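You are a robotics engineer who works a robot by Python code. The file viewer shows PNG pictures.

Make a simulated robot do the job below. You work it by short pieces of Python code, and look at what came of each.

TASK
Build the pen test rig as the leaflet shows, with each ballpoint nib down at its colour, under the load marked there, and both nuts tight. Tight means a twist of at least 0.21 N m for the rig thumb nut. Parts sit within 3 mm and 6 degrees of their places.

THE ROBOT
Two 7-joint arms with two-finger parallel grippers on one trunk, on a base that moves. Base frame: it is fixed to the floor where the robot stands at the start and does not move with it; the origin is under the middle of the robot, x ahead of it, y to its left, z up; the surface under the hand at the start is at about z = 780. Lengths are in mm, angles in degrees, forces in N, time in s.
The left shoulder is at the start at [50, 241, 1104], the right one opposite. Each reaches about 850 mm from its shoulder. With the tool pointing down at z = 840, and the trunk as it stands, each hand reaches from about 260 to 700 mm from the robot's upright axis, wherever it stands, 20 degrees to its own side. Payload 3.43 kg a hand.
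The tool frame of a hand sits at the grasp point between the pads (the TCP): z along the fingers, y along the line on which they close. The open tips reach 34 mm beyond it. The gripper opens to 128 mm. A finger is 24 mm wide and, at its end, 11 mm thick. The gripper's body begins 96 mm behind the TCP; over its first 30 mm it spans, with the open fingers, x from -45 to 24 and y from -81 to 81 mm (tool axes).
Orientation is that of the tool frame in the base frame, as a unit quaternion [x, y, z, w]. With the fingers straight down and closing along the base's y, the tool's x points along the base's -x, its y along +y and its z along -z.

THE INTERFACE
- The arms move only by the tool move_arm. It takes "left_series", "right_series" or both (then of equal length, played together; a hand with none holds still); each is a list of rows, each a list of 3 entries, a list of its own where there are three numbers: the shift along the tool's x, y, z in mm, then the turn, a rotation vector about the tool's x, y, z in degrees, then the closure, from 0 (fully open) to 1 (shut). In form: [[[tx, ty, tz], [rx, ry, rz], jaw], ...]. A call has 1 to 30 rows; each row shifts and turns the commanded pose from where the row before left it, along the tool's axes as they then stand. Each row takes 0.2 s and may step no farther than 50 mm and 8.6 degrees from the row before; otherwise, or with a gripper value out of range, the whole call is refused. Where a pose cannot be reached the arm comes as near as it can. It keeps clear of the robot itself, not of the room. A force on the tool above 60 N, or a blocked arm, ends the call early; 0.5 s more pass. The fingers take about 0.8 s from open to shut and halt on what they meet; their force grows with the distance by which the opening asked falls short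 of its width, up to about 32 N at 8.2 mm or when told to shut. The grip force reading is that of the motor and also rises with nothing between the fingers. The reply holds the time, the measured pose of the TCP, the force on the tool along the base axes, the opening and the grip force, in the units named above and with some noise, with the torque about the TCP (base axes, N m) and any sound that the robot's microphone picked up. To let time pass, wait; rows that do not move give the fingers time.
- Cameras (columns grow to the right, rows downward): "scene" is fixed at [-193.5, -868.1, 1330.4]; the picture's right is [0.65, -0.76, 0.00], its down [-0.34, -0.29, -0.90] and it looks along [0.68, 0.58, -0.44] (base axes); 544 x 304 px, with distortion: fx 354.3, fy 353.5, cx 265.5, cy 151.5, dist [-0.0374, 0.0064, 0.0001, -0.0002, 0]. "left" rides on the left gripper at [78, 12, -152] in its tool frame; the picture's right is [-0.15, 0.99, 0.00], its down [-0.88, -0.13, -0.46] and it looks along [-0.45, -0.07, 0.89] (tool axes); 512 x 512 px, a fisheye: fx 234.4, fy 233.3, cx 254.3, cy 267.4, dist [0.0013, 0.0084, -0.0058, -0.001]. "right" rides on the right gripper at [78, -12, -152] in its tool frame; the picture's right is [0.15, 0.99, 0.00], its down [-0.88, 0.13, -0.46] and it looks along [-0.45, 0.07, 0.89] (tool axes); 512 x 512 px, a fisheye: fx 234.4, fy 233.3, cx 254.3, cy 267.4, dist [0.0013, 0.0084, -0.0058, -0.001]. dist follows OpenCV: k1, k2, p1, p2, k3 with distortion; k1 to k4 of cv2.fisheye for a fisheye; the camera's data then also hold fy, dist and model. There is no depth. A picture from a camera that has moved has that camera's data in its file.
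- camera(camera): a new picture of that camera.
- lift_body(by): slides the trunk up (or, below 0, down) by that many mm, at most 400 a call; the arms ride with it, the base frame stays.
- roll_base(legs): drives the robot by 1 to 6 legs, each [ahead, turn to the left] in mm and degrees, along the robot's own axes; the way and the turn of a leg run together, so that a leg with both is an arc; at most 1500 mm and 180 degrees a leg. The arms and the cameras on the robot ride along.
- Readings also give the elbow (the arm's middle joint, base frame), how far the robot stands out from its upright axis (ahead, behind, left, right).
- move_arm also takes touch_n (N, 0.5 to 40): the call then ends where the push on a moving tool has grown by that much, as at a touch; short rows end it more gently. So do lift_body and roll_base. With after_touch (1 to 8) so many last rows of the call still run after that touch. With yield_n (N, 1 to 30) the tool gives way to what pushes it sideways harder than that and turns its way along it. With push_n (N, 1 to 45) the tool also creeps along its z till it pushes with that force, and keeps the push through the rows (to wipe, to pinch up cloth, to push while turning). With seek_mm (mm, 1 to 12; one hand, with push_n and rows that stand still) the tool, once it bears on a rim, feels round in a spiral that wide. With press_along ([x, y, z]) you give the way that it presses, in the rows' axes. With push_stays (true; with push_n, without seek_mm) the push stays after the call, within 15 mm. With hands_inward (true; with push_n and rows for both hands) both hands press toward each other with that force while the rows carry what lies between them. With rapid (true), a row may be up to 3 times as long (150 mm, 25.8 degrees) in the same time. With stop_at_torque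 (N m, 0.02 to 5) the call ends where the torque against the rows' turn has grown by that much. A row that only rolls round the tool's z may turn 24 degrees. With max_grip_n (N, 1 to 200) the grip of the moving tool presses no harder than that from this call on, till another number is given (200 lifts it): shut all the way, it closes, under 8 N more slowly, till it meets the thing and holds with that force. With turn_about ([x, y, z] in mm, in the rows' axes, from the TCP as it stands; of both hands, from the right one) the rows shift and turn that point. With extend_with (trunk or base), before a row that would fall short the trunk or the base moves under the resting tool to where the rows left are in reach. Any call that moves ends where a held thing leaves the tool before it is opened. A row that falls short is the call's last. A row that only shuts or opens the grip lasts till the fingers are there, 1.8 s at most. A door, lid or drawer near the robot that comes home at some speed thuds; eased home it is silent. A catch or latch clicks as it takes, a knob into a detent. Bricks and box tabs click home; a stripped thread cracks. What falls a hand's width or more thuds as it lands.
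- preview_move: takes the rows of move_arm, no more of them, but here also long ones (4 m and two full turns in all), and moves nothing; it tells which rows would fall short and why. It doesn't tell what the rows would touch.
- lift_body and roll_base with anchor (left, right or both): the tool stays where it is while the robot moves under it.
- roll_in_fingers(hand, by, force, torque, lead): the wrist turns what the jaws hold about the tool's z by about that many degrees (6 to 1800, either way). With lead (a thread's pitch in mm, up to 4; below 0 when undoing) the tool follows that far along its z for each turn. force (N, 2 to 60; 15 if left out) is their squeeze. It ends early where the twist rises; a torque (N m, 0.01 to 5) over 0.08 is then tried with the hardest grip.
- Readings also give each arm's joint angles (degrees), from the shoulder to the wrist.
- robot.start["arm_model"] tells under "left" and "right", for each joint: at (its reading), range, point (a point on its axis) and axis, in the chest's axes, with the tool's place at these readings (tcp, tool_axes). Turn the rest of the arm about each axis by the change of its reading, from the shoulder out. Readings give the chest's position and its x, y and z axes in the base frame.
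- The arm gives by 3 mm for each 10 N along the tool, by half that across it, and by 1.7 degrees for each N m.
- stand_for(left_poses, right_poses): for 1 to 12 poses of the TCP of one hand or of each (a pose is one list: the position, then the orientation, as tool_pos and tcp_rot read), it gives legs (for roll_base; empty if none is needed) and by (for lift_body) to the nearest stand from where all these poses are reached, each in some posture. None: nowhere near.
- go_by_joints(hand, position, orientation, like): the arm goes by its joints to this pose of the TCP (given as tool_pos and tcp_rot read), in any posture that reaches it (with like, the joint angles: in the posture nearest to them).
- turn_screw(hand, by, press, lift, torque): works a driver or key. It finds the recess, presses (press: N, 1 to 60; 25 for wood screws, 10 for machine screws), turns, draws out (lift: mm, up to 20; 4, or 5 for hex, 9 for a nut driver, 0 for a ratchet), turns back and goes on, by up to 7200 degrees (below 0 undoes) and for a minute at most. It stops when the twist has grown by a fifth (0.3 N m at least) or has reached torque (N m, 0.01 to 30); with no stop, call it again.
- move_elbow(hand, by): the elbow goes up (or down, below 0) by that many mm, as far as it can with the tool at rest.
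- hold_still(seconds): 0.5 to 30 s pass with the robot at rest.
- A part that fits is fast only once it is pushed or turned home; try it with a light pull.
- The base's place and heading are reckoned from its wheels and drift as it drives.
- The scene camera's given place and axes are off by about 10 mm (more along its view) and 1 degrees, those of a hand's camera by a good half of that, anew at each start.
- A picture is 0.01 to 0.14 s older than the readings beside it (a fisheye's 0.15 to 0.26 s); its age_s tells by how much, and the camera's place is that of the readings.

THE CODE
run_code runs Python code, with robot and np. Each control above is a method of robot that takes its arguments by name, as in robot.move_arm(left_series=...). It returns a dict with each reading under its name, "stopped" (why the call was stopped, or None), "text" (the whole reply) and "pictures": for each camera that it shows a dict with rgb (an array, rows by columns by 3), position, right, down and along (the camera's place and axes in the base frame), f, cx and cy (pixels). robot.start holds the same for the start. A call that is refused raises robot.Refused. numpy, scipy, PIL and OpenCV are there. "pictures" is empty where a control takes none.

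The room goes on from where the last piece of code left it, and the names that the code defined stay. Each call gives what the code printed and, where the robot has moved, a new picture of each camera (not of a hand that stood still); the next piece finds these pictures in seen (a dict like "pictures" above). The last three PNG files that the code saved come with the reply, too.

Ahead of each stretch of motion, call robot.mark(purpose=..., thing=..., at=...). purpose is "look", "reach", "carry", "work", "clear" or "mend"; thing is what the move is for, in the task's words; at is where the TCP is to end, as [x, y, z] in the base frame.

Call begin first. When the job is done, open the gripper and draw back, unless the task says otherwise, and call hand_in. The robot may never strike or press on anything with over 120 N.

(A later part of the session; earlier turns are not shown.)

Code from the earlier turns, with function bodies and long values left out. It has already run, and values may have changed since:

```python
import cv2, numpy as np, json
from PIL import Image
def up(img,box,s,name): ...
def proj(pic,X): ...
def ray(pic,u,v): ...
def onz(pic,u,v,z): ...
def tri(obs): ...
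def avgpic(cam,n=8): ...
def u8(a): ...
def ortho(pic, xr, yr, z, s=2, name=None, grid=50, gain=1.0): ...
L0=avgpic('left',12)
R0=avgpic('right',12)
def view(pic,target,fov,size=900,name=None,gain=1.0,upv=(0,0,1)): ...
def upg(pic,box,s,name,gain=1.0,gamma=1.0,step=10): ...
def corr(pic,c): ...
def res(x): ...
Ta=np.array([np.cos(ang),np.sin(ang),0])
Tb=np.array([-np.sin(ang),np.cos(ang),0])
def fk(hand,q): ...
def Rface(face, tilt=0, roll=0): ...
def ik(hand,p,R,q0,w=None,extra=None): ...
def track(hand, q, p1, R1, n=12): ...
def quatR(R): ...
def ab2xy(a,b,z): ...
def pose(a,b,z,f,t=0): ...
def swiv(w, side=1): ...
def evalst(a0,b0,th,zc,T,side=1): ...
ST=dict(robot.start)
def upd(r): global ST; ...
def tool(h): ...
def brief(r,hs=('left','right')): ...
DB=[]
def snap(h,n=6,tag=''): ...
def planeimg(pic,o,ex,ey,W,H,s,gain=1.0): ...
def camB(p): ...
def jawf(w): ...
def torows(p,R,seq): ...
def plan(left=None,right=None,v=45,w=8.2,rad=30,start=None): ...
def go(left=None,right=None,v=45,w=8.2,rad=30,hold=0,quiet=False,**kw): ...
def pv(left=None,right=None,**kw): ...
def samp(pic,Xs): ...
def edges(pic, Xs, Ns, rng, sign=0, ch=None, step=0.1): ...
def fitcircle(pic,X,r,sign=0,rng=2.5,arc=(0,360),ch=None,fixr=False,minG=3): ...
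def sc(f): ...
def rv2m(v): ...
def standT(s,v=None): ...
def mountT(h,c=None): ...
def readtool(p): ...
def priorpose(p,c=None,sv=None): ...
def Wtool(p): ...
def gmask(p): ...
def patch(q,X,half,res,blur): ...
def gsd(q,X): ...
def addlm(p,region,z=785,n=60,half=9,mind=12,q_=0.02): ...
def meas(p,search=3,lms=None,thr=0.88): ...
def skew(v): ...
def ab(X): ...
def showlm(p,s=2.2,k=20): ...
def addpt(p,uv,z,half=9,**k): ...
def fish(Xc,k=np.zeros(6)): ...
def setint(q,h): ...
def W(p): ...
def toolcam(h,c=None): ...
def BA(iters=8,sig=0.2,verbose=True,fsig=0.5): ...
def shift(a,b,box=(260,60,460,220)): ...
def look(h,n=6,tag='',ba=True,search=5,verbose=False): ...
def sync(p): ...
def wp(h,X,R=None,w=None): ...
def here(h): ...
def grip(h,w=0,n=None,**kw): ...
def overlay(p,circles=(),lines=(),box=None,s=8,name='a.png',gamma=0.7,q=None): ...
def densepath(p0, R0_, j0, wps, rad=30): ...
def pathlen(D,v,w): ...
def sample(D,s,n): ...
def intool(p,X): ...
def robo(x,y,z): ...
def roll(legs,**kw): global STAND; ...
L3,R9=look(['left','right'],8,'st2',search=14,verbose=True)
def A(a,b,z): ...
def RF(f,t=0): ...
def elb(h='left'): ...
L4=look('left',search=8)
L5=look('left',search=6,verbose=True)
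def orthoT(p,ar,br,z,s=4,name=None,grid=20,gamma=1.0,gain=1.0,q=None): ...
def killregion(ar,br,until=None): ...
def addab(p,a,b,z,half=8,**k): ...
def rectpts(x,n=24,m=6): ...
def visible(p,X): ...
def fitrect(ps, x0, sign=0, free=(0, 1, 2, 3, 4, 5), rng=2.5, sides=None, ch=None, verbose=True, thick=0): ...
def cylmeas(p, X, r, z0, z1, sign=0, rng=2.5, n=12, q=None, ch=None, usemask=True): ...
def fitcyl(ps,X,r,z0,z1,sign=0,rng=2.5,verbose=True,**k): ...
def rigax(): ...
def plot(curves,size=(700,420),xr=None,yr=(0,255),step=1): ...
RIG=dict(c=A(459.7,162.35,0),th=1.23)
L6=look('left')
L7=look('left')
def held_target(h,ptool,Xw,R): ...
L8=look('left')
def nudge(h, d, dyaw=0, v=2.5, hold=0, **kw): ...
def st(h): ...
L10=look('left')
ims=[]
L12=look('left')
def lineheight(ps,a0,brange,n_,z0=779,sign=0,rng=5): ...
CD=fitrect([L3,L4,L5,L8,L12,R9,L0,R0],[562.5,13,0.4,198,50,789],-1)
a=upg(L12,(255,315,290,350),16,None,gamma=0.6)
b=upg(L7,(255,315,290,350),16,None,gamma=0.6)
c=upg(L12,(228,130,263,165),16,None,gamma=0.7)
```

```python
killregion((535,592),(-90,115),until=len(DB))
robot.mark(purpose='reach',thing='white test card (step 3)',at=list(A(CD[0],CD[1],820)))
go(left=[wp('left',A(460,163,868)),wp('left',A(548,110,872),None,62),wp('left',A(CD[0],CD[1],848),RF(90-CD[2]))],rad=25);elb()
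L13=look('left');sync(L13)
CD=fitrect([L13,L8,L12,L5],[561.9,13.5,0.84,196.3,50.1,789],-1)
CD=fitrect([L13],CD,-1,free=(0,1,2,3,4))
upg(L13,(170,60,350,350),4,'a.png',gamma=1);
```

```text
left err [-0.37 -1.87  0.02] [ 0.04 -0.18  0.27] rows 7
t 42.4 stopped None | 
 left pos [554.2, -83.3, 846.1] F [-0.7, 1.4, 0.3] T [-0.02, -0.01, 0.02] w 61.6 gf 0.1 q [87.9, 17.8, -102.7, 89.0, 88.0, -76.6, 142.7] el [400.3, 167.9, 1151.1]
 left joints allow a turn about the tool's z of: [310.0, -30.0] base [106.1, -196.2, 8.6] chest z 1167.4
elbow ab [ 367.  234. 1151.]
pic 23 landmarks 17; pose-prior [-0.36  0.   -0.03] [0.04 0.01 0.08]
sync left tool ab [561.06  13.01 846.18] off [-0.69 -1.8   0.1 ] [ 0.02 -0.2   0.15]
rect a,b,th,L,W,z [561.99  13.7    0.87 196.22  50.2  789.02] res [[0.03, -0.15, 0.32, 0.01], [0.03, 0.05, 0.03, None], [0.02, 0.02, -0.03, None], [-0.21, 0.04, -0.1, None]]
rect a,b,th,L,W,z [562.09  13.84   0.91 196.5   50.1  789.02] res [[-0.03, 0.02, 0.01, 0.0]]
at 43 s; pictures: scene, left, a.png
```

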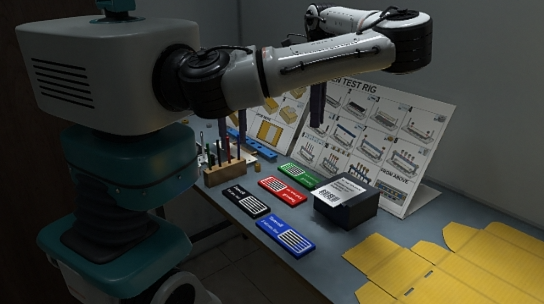

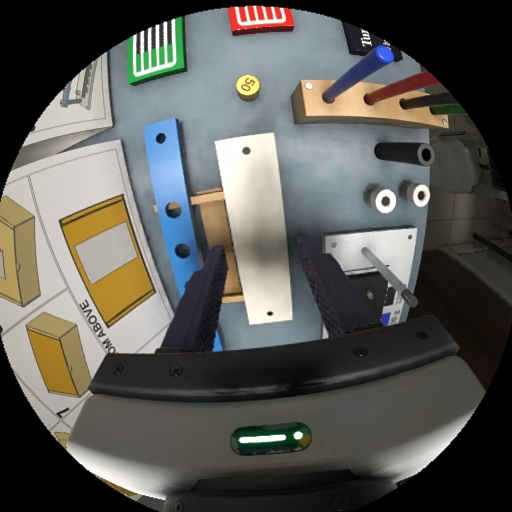

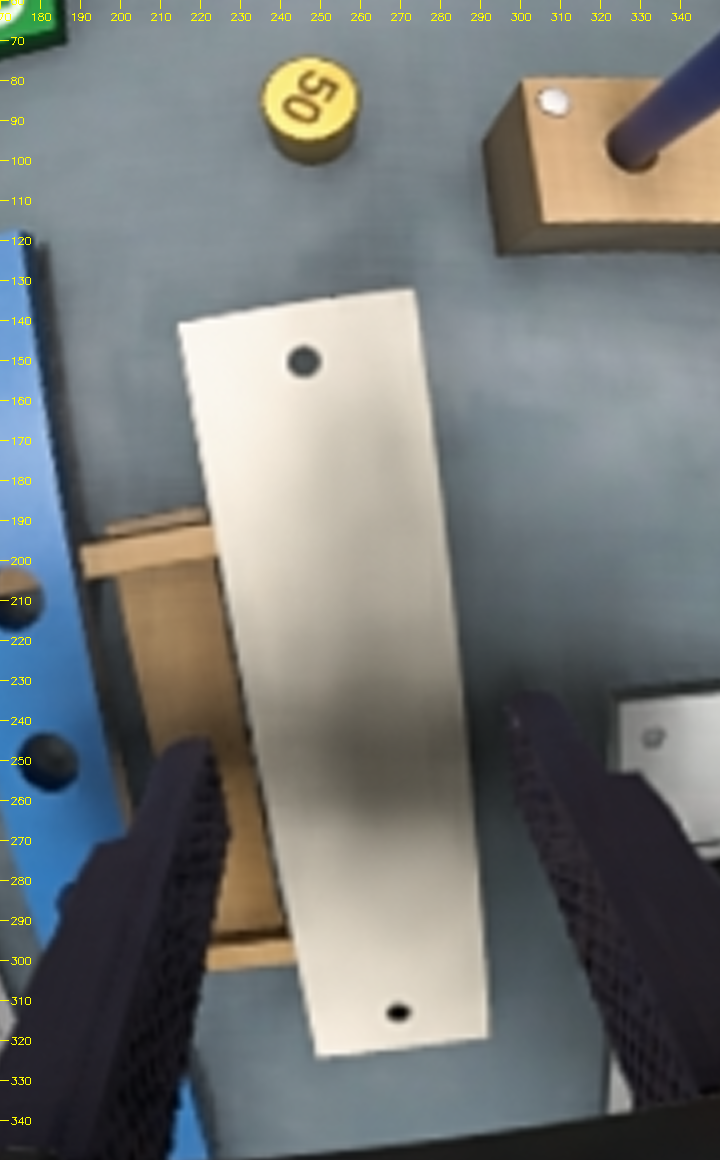

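```python
go(left=[wp('left',A(CD[0],CD[1],819.6),RF(90-CD[2]))],v=14)
L14=look('left');sync(L14);st('left')
c2=fitrect([L14],CD,-1,free=(0,1,2,3,4))
if np.abs(c2[:2]-CD[:2]).max()<1.5 and abs(ST['left_mean force'][2])<2:
    grip('left',0,7)
    L15=look('left');sync(L15);st('left')
    CD=fitrect([L15],c2,-1,free=(0,1,2,3,4))
    q=W(L15);hs=[fitcircle(q,A(CD[0]+s_*85*np.sin(np.radians(CD[2])),CD[1]+s_*85,789),3.1,1,2) for s_ in (-1,1)]
    for f in hs: print(sc(f),ab(f['X']),intool(L15,f['X']))
    upg(L15,(170,60,350,350),4,'a.png',gamma=1);
```

```text
left err [ 0.17 -0.91  0.6 ] [-0.29 -0.01  0.49] rows 4
t 44.0 stopped None | 
 left pos [555.9, -81.7, 820.1] F [-0.6, -0.4, -0.3] T [0.0, 0.0, -0.01] w 61.6 gf 0.1 q [85.0, 17.1, -103.5, 86.4, 86.3, -74.6, 141.2] el [401.3, 165.6, 1135.0]
 left joints allow a turn about the tool's z of: [310.0, -30.0] base [106.1, -196.2, 8.6] chest z 1167.4
pic 24 landmarks 7; pose-prior [ 0.34 -0.59 -0.06] [ 0.01 -0.04 -0.03]
sync left tool ab [563.3   14.02 820.38] off [ 0.52 -1.73  0.88] [-0.28 -0.04  0.4 ]
left z 820.4 meanF [-0.25, -0.16, 0.09] T [0.0, 0.0, 0.0] w 61.6 gf 0.0 stopped None
rect a,b,th,L,W,z [562.01  14.06   0.86 196.88  50.15 789.02] res [[-0.0, -0.01, 0.02, -0.02]]
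t 45.9 stopped None | 
 left pos [556.0, -81.6, 820.4] F [0.0, -0.2, 0.2] T [0.01, 0.0, 0.05] w 49.7 gf 5.0 q [85.0, 17.2, -103.5, 86.5, 86.3, -74.6, 141.3] el [401.3, 165.6, 1135.0]
 left joints allow a turn about the tool's z of: [310.0, -30.0] base [106.1, -196.2, 8.6] chest z 1167.4
pic 25 landmarks 6; pose-prior [ 0.35 -0.43 -0.12] [-0.01 -0.02 -0.02]
sync left tool ab [563.29  14.19 820.33] off [ 0.57 -1.53  0.83] [-0.3  -0.03  0.41]
left z 820.4 meanF [-0.2, -0.4, -0.1] T [0.01, 0.0, -0.01] w 49.7 gf 4.4 stopped None
rect a,b,th,L,W,z [563.37  14.28   0.83 197.3   50.19 789.02] res [[0.01, 0.05, -0.45, -0.0]]
X [ 540.32 -170.75  789.  ] d 6.87 rms 0.07 n 72 [562.14501475 -71.388474   789.        ] [85.39032634  0.11855579 31.84942709]
X [573.07  -3.31 789.  ] d 6.38 rms 0.10 n 72 [564.42527676  99.20856189 789.        ] [-85.21845075  -0.22659795  30.81294281]
at 46 s; pictures: scene, left, a.png
```

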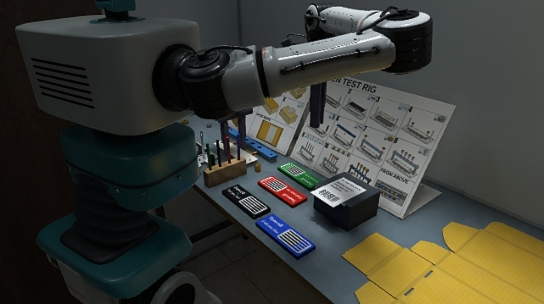

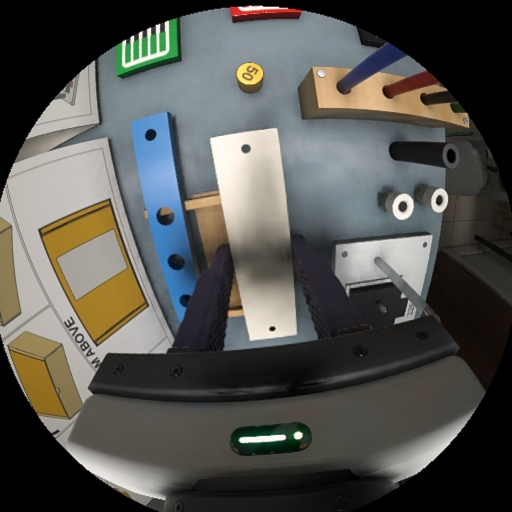

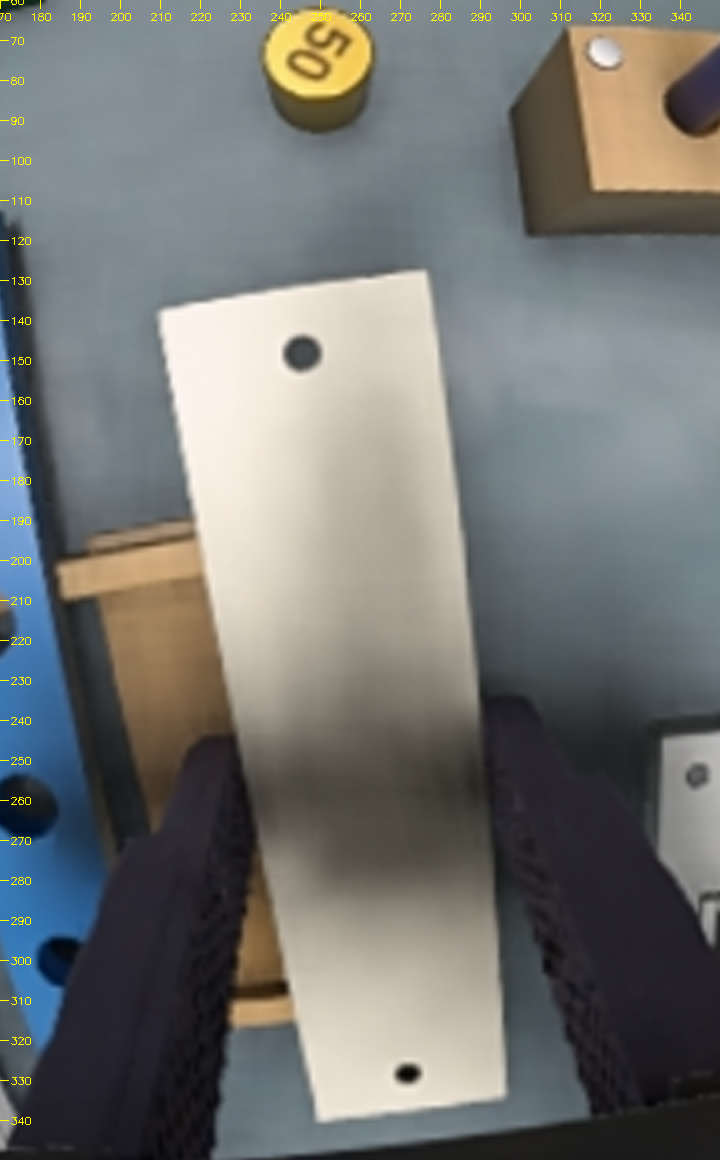

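```python
HC=[np.array([85.2,0.12,31.7]),np.array([-85.0,-0.23,30.7])];cc=(HC[0]+HC[1])/2
PLC=A(459.56,162.15,797.7);PLth=1.36
def Rfor(face,xaxis_t):
    # tool attitude that lays the tool-frame vector xaxis_t level and along -face
    x=xaxis_t/np.linalg.norm(xaxis_t);y=np.cross([0,0,1.],x);y/=np.linalg.norm(y);z=np.cross(x,y)
    return RF(face)@np.stack([x,y,z],1).T
Rc=Rfor(90-PLth,HC[0]-HC[1])
tgt=PLC+[0,0,1]-Rc@cc
robot.mark(purpose='carry',thing='white test card onto the pins',at=list(tgt))
go(left=[wp('left',A(563,14,868)),wp('left',A(548,162,874)),wp('left',tgt+[0,0,46],Rc),wp('left',tgt+[0,0,18])],v=40,rad=18);elb()
L16=look('left');sync(L16)
t,R=Wtool(L16);q=W(L16);hs=[fitcircle(q,t+R@h,3.2,1,1.5) for h in HC]
for f,h in zip(hs,HC): print(sc(f),ab(f['X']),ab(t+R@h))
u_=np.cos(np.radians(PLth))*Tb+np.sin(np.radians(PLth))*Ta
PIN=[PLC-85*u_+[0,0,12],PLC+85*u_+[0,0,12]];print([ab(p) for p in PIN])
ims=[overlay(L16,[(p,2),(f['X'],f['r'])],s=16,name=None,box=tuple(np.r_[proj(q,p)-20,proj(q,p)+20].astype(int))) for p,f in zip(PIN,hs)]
Image.fromarray(np.hstack(ims)).save('a.png')
```

```text
left err [-0.69  0.13 -1.17] [-0.31 -0.22  0.51] rows 9
t 48.7 stopped None | 
 left pos [477.8, 83.0, 845.9] F [0.0, 0.4, 0.2] T [0.03, 0.0, 0.02] w 49.7 gf 4.6 q [88.9, 51.0, -105.0, 112.1, 83.5, -75.4, 132.4] el [290.2, 303.2, 1159.9]
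 left joints allow a turn about the tool's z of: [300.0, -40.0] base [106.1, -196.2, 8.6] chest z 1168.3
elbow ab [ 236.  349. 1160.]
pic 26 landmarks 18; pose-prior [ 0.14 -0.66  1.  ] [ 0.   -0.02 -0.07]
sync left tool ab [458.81 163.33 847.2 ] off [-0.08 -0.46  0.13] [-0.28 -0.04  0.42]
X [463.42  -5.2  815.96] d 6.93 rms 0.05 n 72 [456.88507327  77.74937802 815.96199892] [456.85157488  77.97922585 815.96199892]
X [497.79 161.79 816.03] d 6.80 rms 0.05 n 72 [460.83737139 248.19212619 816.03195204] [460.87012227 248.1350629  816.03195204]
[array([457.54258884,  77.17394424, 809.7       ]), array([461.57741116, 247.12605576, 809.7       ])]
at 49 s; pictures: scene, left, a.png
```

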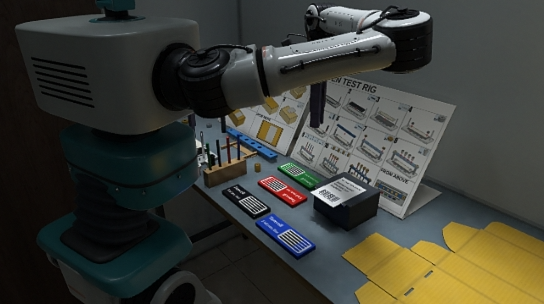

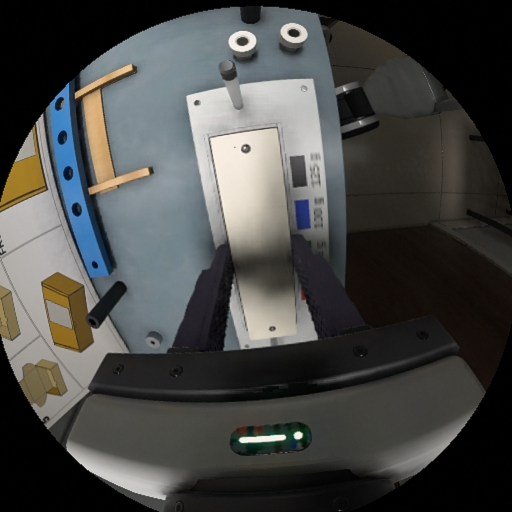

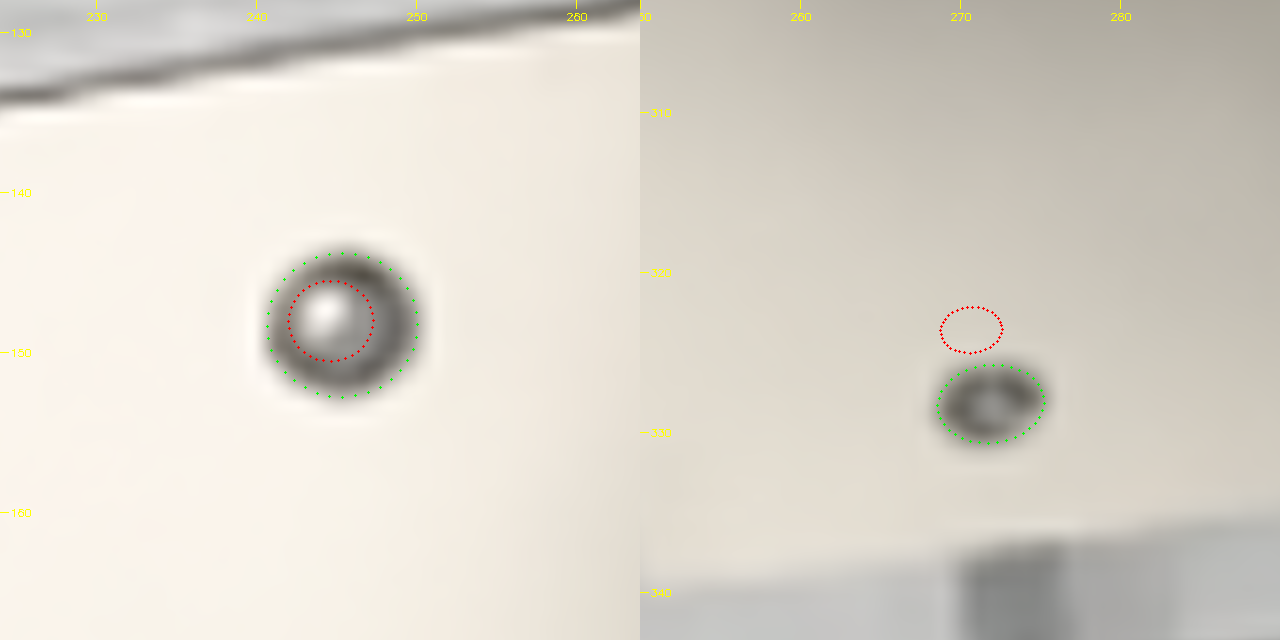

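```python
nudge('left',(0.65,-0.7,-14.7),v=5)
L17=look('left');sync(L17);st('left')
t,R=Wtool(L17);q=W(L17);hs=[fitcircle(q,t+R@h,3.2,1,1.5) for h in HC]
for f,h in zip(hs,HC): print(sc(f),ab(f['X']),ab(t+R@h))
upg(L17,(190,100,340,350),4,'a.png',gamma=1);
```

```text
pic 27 landmarks 18; pose-prior [ 0.03 -0.21 -0.03] [ 0.01  0.03 -0.03]
sync left tool ab [459.13 161.83 838.17] off [-0.53 -1.19  5.8 ] [-0.05 -0.08  0.37]
left z 837.4 meanF [-2.13, 2.07, 14.17] T [0.11, 0.11, 0.0] w 49.7 gf 4.2 stopped None
X [463.5   -6.48 806.58] d 7.08 rms 0.04 n 72 [457.18777756  76.49583136 806.57825649] [457.09999107  76.6150577  806.57825649]
X [497.98 160.59 807.36] d 6.96 rms 0.06 n 63 [461.2376385  247.03959368 807.36256357] [461.26237863 246.76564363 807.36256357]
at 51 s; pictures: scene, left, a.png
```

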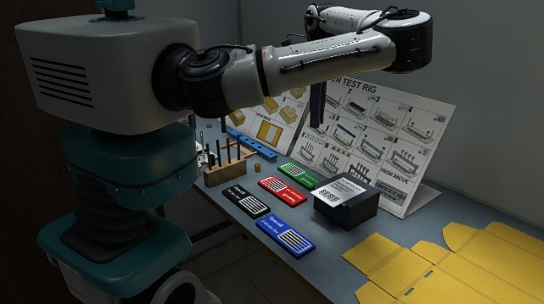

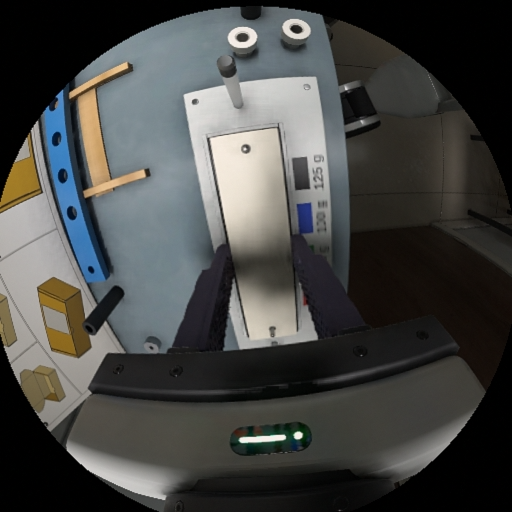

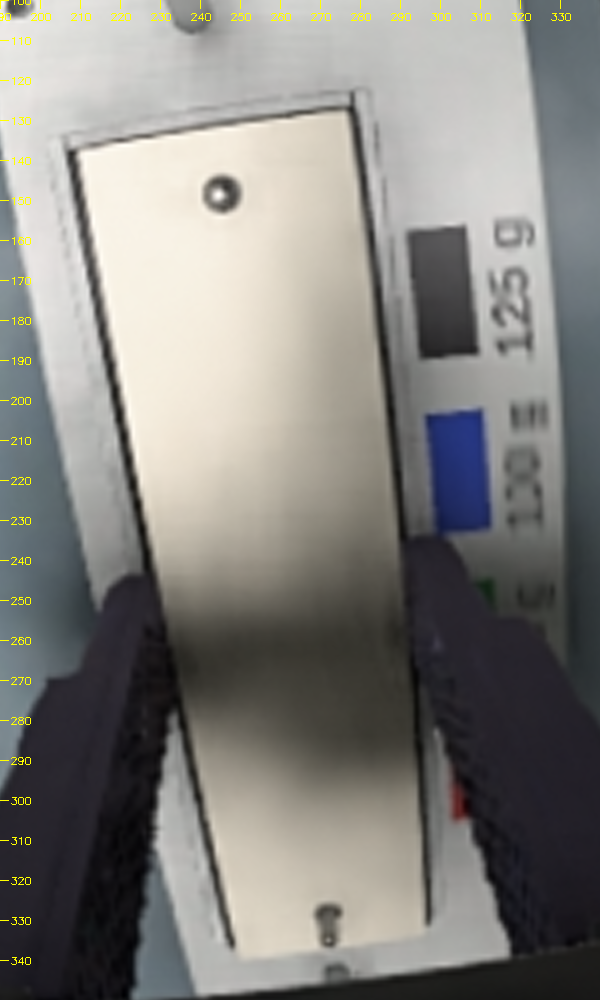

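```python
def boxlines(x,z0,z1):
    a,b,th,L,Wd=x;u=np.cos(np.radians(th))*Tb+np.sin(np.radians(th))*Ta;v=np.cos(np.radians(th))*Ta-np.sin(np.radians(th))*Tb
    C=[A(a,b,0)+s1*u*L/2+s2*v*Wd/2 for s1,s2 in ((1,1),(1,-1),(-1,-1),(-1,1))];out=[]
    for z in (z1,z0): out+=[(C[i]+[0,0,z],C[(i+1)%4]+[0,0,z]) for i in range(4)]
    return out
def ovl(p,groups,box,s,gamma=0.8):
    q=W(p);im=upg(p,box,s,None,gamma=gamma)
    for lines,col in groups:
        for a,b in lines:
            for u in proj(q,np.linspace(a,b,max(3,int(np.linalg.norm(a-b)/3)))): cv2.circle(im,tuple(np.round((u-box[:2])*s).astype(int)),1,col,-1)
    return im
g=[(boxlines((459.56,162.15,1.36,200,56),0,797.7)[:4],(255,0,0)),(boxlines((459.56,162.15,1.36,200,56),0,804)[:4],(0,255,0)),(boxlines((447.84,162.32,1.26,290,110),779,788.7),(0,200,255))]
Image.fromarray(ovl(L15,g,(325,225,445,335),11,0.6)).save('a.png')
upg(L15,(325,225,445,335),11,'b.png',gamma=0.6)
g=[(boxlines((556.9,239.8,4.5,200,56),778,786),(255,0,0))]
Image.fromarray(np.vstack([ovl(L0,g,(210,210,325,262),11,0.7),ovl(L3,g,(265,165,380,225),11,0.7)])).save('c.png')
```

```text
at 51 s; pictures: a.png, b.png, c.png
```

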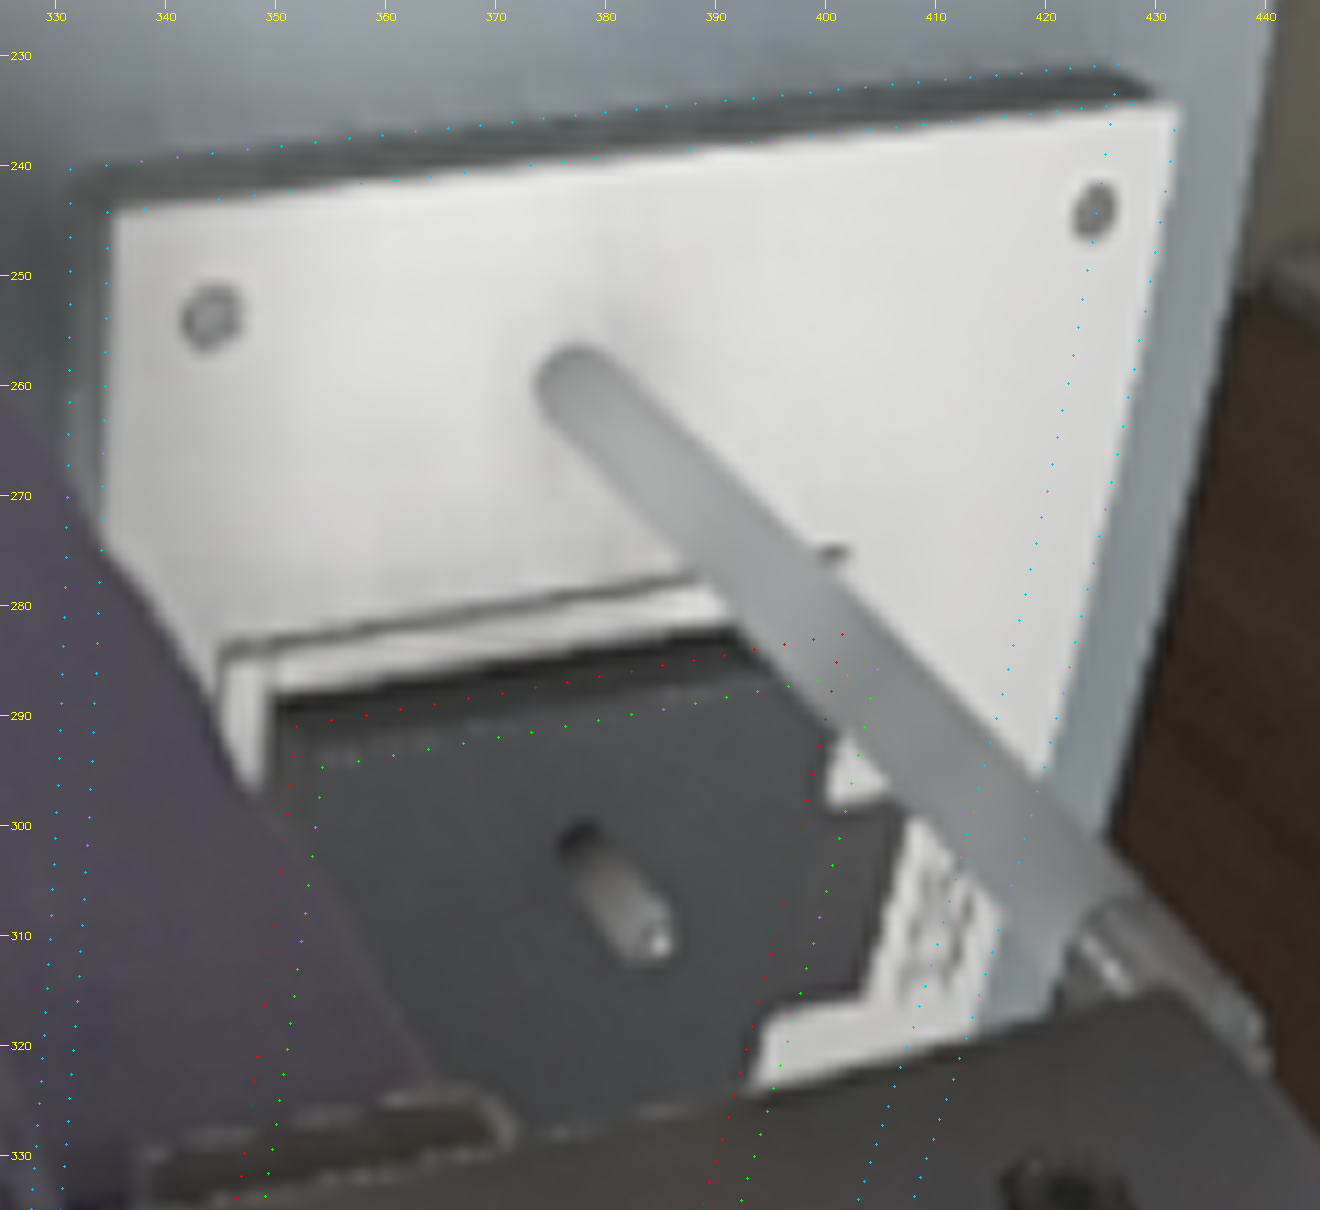

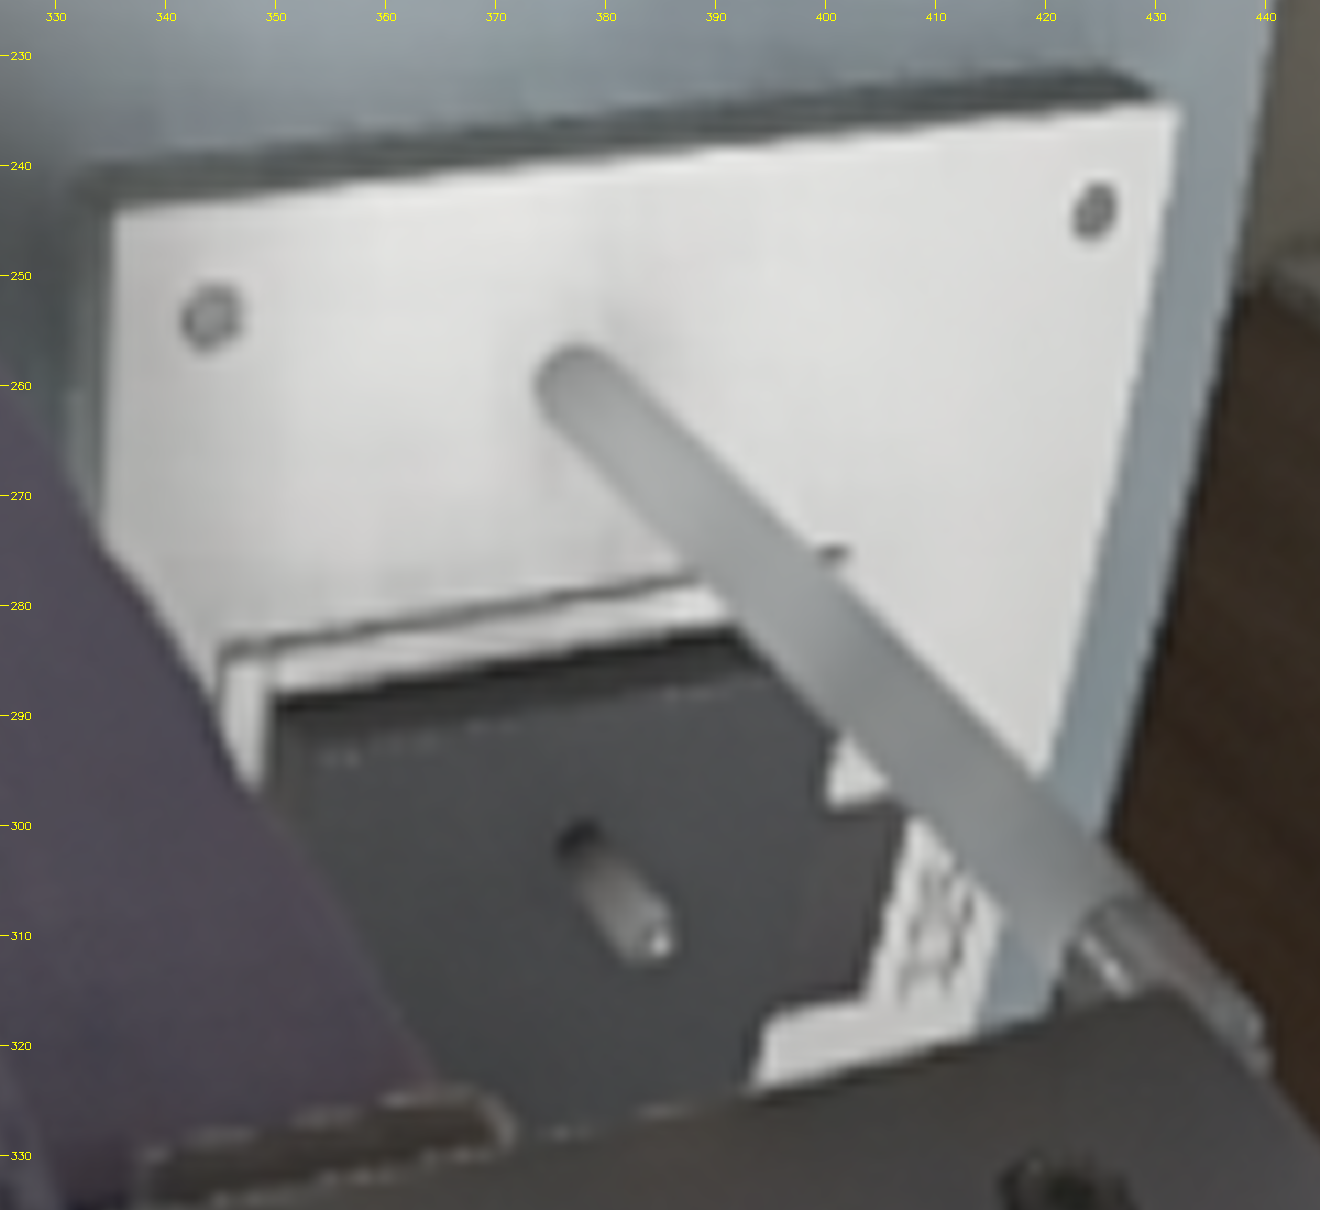

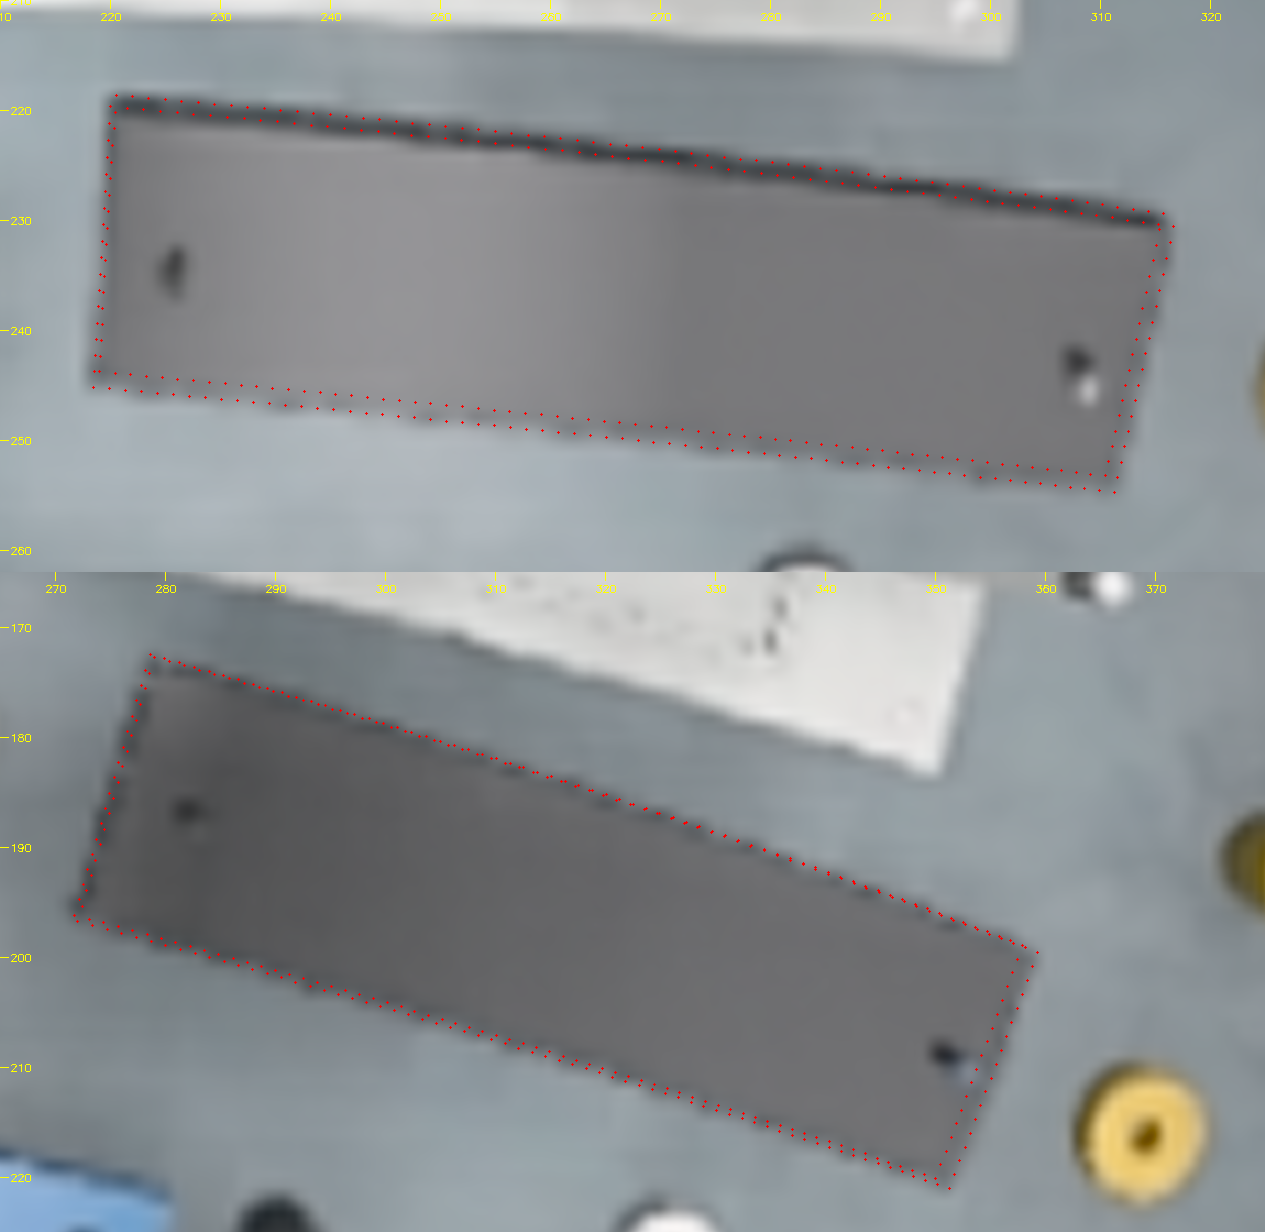

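```python
TIP=37.;ZT=779.
nudge('left',(0.3,0.3,6.0),v=6)
robot.mark(purpose='clear',thing='white test card',at=list(here('left')[0]))
grip('left',62)
L18=look('left');sync(L18);st('left')
CD=fitrect([L18],[459.3,162,1.36,196,50.1,802.5],-1,free=(0,1,2,4,))
CD=fitrect([L18],[459.3,162,1.36,196,50.1,802.5],-1,free=(0,1,2,5))
a=upg(L18,(190,100,340,350),4,None,gamma=1);b=upg(L18,(225,130,265,170),12,None);c=upg(L18,(252,305,292,345),12,None)
Image.fromarray(np.hstack([a[:960],np.vstack([b,c])])).save('a.png')
ob=[]
for p in (L0,L3,L4):
    q=W(p);f=fitcircle(q,A(621.5,278,789),2.8,1,2.5);print(sc(f),ab(f['X']));ob.append((q,*f['uv']))
print(ab(tri(ob)[0]))
pv(right=[wp('right',A(560,-100,990),RF(-80)),wp('right',A(470,70,940),RF(-90)),wp('right',A(457.5,77,860))])
```

```text
t 52.6 stopped None | 
 left pos [479.7, 81.4, 839.0] F [-0.4, 0.1, 0.4] T [0.02, -0.01, 0.03] w 61.7 gf 0.2 q [87.6, 50.5, -105.1, 111.4, 82.5, -74.6, 132.4] el [292.6, 302.6, 1152.4]
 left joints allow a turn about the tool's z of: [300.0, -40.0] base [106.1, -196.2, 8.6] chest z 1168.9
pic 28 landmarks 17; pose-prior [-0.45 -0.17 -0.31] [ 0.01  0.02 -0.09]
sync left tool ab [459.7  162.67 838.42] off [-0.15 -0.7   0.05] [-0.3  -0.02  0.39]
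left z 839.0 meanF [0.08, 0.1, 0.05] T [0.0, 0.02, -0.03] w 61.7 gf 0.1 stopped None
rect a,b,th,L,W,z [459.78 162.19   1.4  196.    50.3  802.5 ] res [[-0.02, 0.0, 0.29, 0.21]]
rect a,b,th,L,W,z [459.77 162.03   1.38 196.    50.1  803.02] res [[0.01, 0.04, -0.05, -0.0]]
X [660.94 162.08 789.  ] d 4.90 rms 0.18 n 72 [621.310736   277.64560617 789.        ]
X [661.14 161.29 789.  ] d 5.80 rms 0.12 n 72 [621.64373193 276.90449597 789.        ]
X [661.87 161.64 789.  ] d 5.27 rms 0.10 n 72 [622.29975774 277.38052952 789.        ]
[622.51415568 277.99843497 786.81043238]
right hand would fall short: row 10, 11, 12 (row 10: the arm would meet the other arm; short by 41.0 mm and 1.0 degrees; the last pose is in reach with the trunk moved by -100.0 mm; with extend_with the robot looks for a place from which the rows are in reach)
at 53 s; pictures: scene, left, a.png
```

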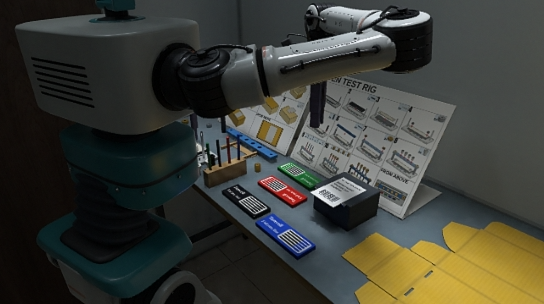

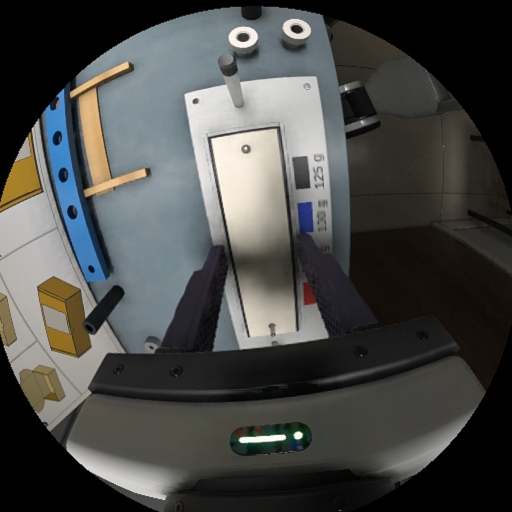

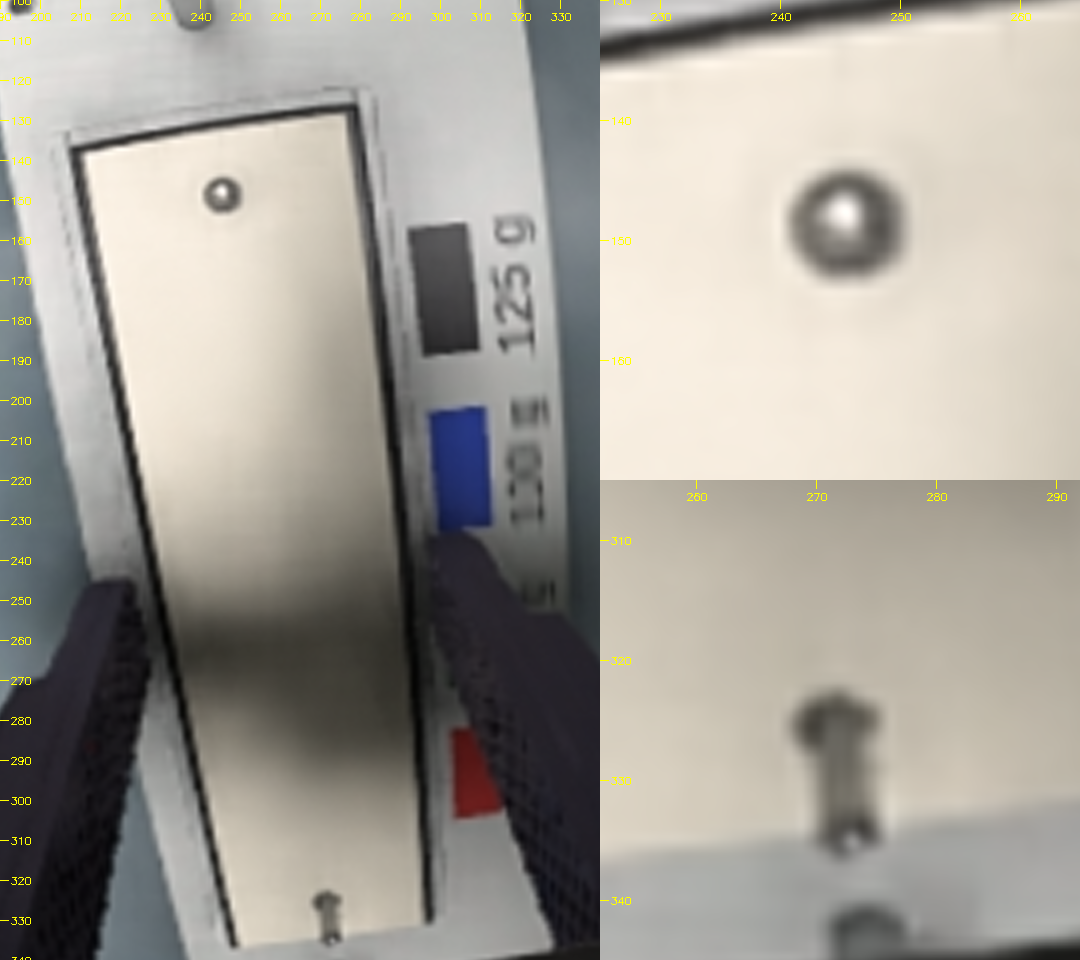

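```python
R1c=A(622,277.7,0)
kw=dict(left=[wp('left',A(460,163,872)),wp('left',A(545,205,880),None,36),wp('left',R1c+[0,0,872],RF(90)),wp('left',R1c+[0,0,845])],right=[wp('right',A(535,-90,985),RF(-90))])
pv(**kw)
robot.mark(purpose='reach',thing='second clamp ring (step 4)',at=list(R1c+[0,0,817]))
go(**kw,rad=20);elb()
L19,R10=look(['left','right']);sync(L19);sync(R10)
q=W(L19);g=fitcircle(q,R1c+[0,0,789],2.8,1,2.5);f=fitcircle(q,g['X'],10.7,0,1.5,arc=(0,160));print(sc(g),ab(g['X']),sc(f),ab(f['X']))
overlay(L19,[(f['X'],f['r']),(g['X'],g['r']),(f['X']-[0,0,10],f['r'])],s=12);
pv(right=[wp('right',A(495,70,945)),wp('right',A(457.5,77,915)),wp('right',A(457.5,77,840))])
```

```text
every row is in reach
left err [ 0.44 -0.38  1.35] [-0.14 -0.03  0.3 ] rows 7
right err [-2.25  0.61  1.68] [0.02 0.1  0.25] rows 7
t 55.2 stopped None | 
 left pos [659.2, 167.9, 846.3] F [1.1, 0.0, 0.5] T [-0.01, 0.0, 0.0] w 40.7 gf 0.0 q [85.3, 29.8, -99.4, 53.8, 93.5, -78.2, 95.3] el [368.4, 225.8, 1143.4]
 right pos [508.5, -178.1, 984.9] F [0.1, -0.6, -0.8] T [0.0, 0.0, -0.02] w 21.0 gf 9.4 q [107.0, 20.6, -99.9, 102.9, -74.9, 83.0, 8.4] el [483.2, -476.6, 1250.1]
 left joints allow a turn about the tool's z of: [260.0, -70.0] ; right joints allow a turn about the tool's z of: [200.0, -180.0] base [106.1, -196.2, 8.6] chest z 1167.6
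elbow ab [ 326.  286. 1143.]
pic 29 landmarks 14; pic 30 landmarks 22; pose-prior [-0.15 -0.68 -0.79] [-0.06 -0.03 -0.05]
pose-prior [0.2  1.42 0.27] [ 0.13  0.02 -0.01]
sync left tool ab [622.77 277.42 845.5 ] off [ 0.79 -1.21  0.55] [-0.19 -0.1   0.14]
sync right tool ab [533.58 -87.23 984.58] off [-0.62  1.4   1.36] [0.   0.11 0.26]
X [661.36 161.54 789.  ] d 6.99 rms 0.10 n 72 [621.81837313 277.18945432 789.        ] X [661.4 161.6 789. ] d 21.52 rms 0.10 n 32 [621.84548989 277.25518188 789.        ]
every row is in reach
at 56 s; pictures: scene, right, left, a.png
```

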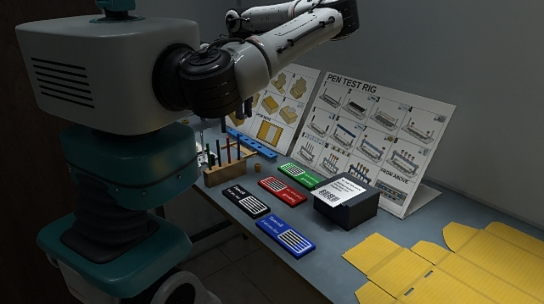

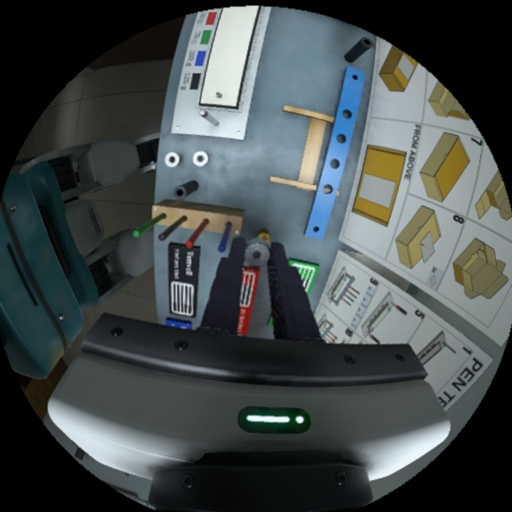

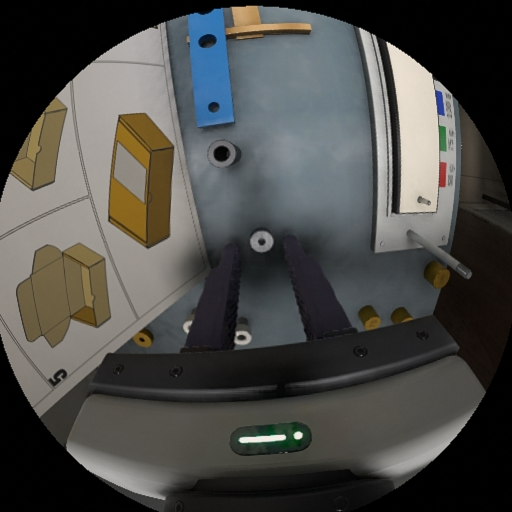

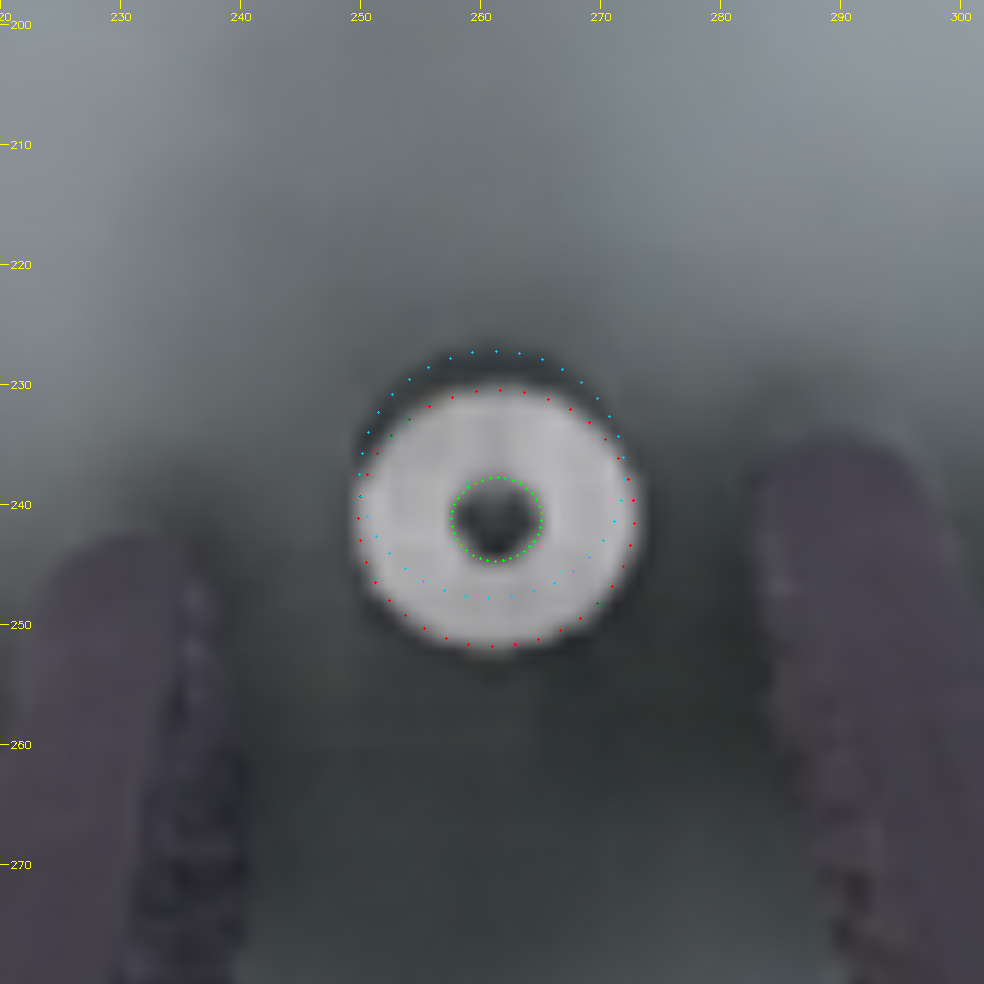

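```python
print(ST['left_grip_width'])
PINR,_=fitcyl([L13,L14,L15],A(457.6,77.1,0),2,804,811,0,1.5)
PINL,_=fitcyl([L12,L18,L19],A(461.7,247.1,0),2,805,811,0,1.5)
for p,X_ in ((L18,A(457.6,77.1,803)),(L19,A(461.7,247.1,803)),(R10,A(457.6,77.1,803))):
    pass
ims=[ovl(p,[([(X_+[0,0,803],X_+[0,0,816])],(255,0,0))],tuple(np.r_[proj(W(p),X_+[0,0,810])-15,proj(W(p),X_+[0,0,810])+15].astype(int)),12) for p,X_ in ((L15,np.r_[PINR,0]),(R10,np.r_[PINR,0]),(L19,np.r_[PINL,0]),(L18,np.r_[PINL,0]))]
Image.fromarray(np.hstack(ims)).save('a.png')
```

```text
37.8
numpy/_core/fromnumeric.py:3860: RuntimeWarning: Mean of empty slice.
  return _methods._mean(a, axis=axis, dtype=dtype,
numpy/_core/_methods.py:144: RuntimeWarning: invalid value encountered in scalar divide
  ret = ret.dtype.type(ret / rcount)
code31:30: RuntimeWarning: invalid value encountered in cast
  uv=np.round(proj(W(p),X)).astype(int);ok=(uv>2).all(1)&(uv<509).all(1);uv=np.clip(uv,0,511);return ok&(gmask(p)[uv[:,1],uv[:,0]]>0)
cyl ab [457.6  77.1] d nan [None, None, None]
cyl ab [461.32 247.04] d 4.83 [(12, -0.02, 4.4), (12, -0.03, 4.5), (12, 0.01, 5.2)]
at 56 s; pictures: a.png
```

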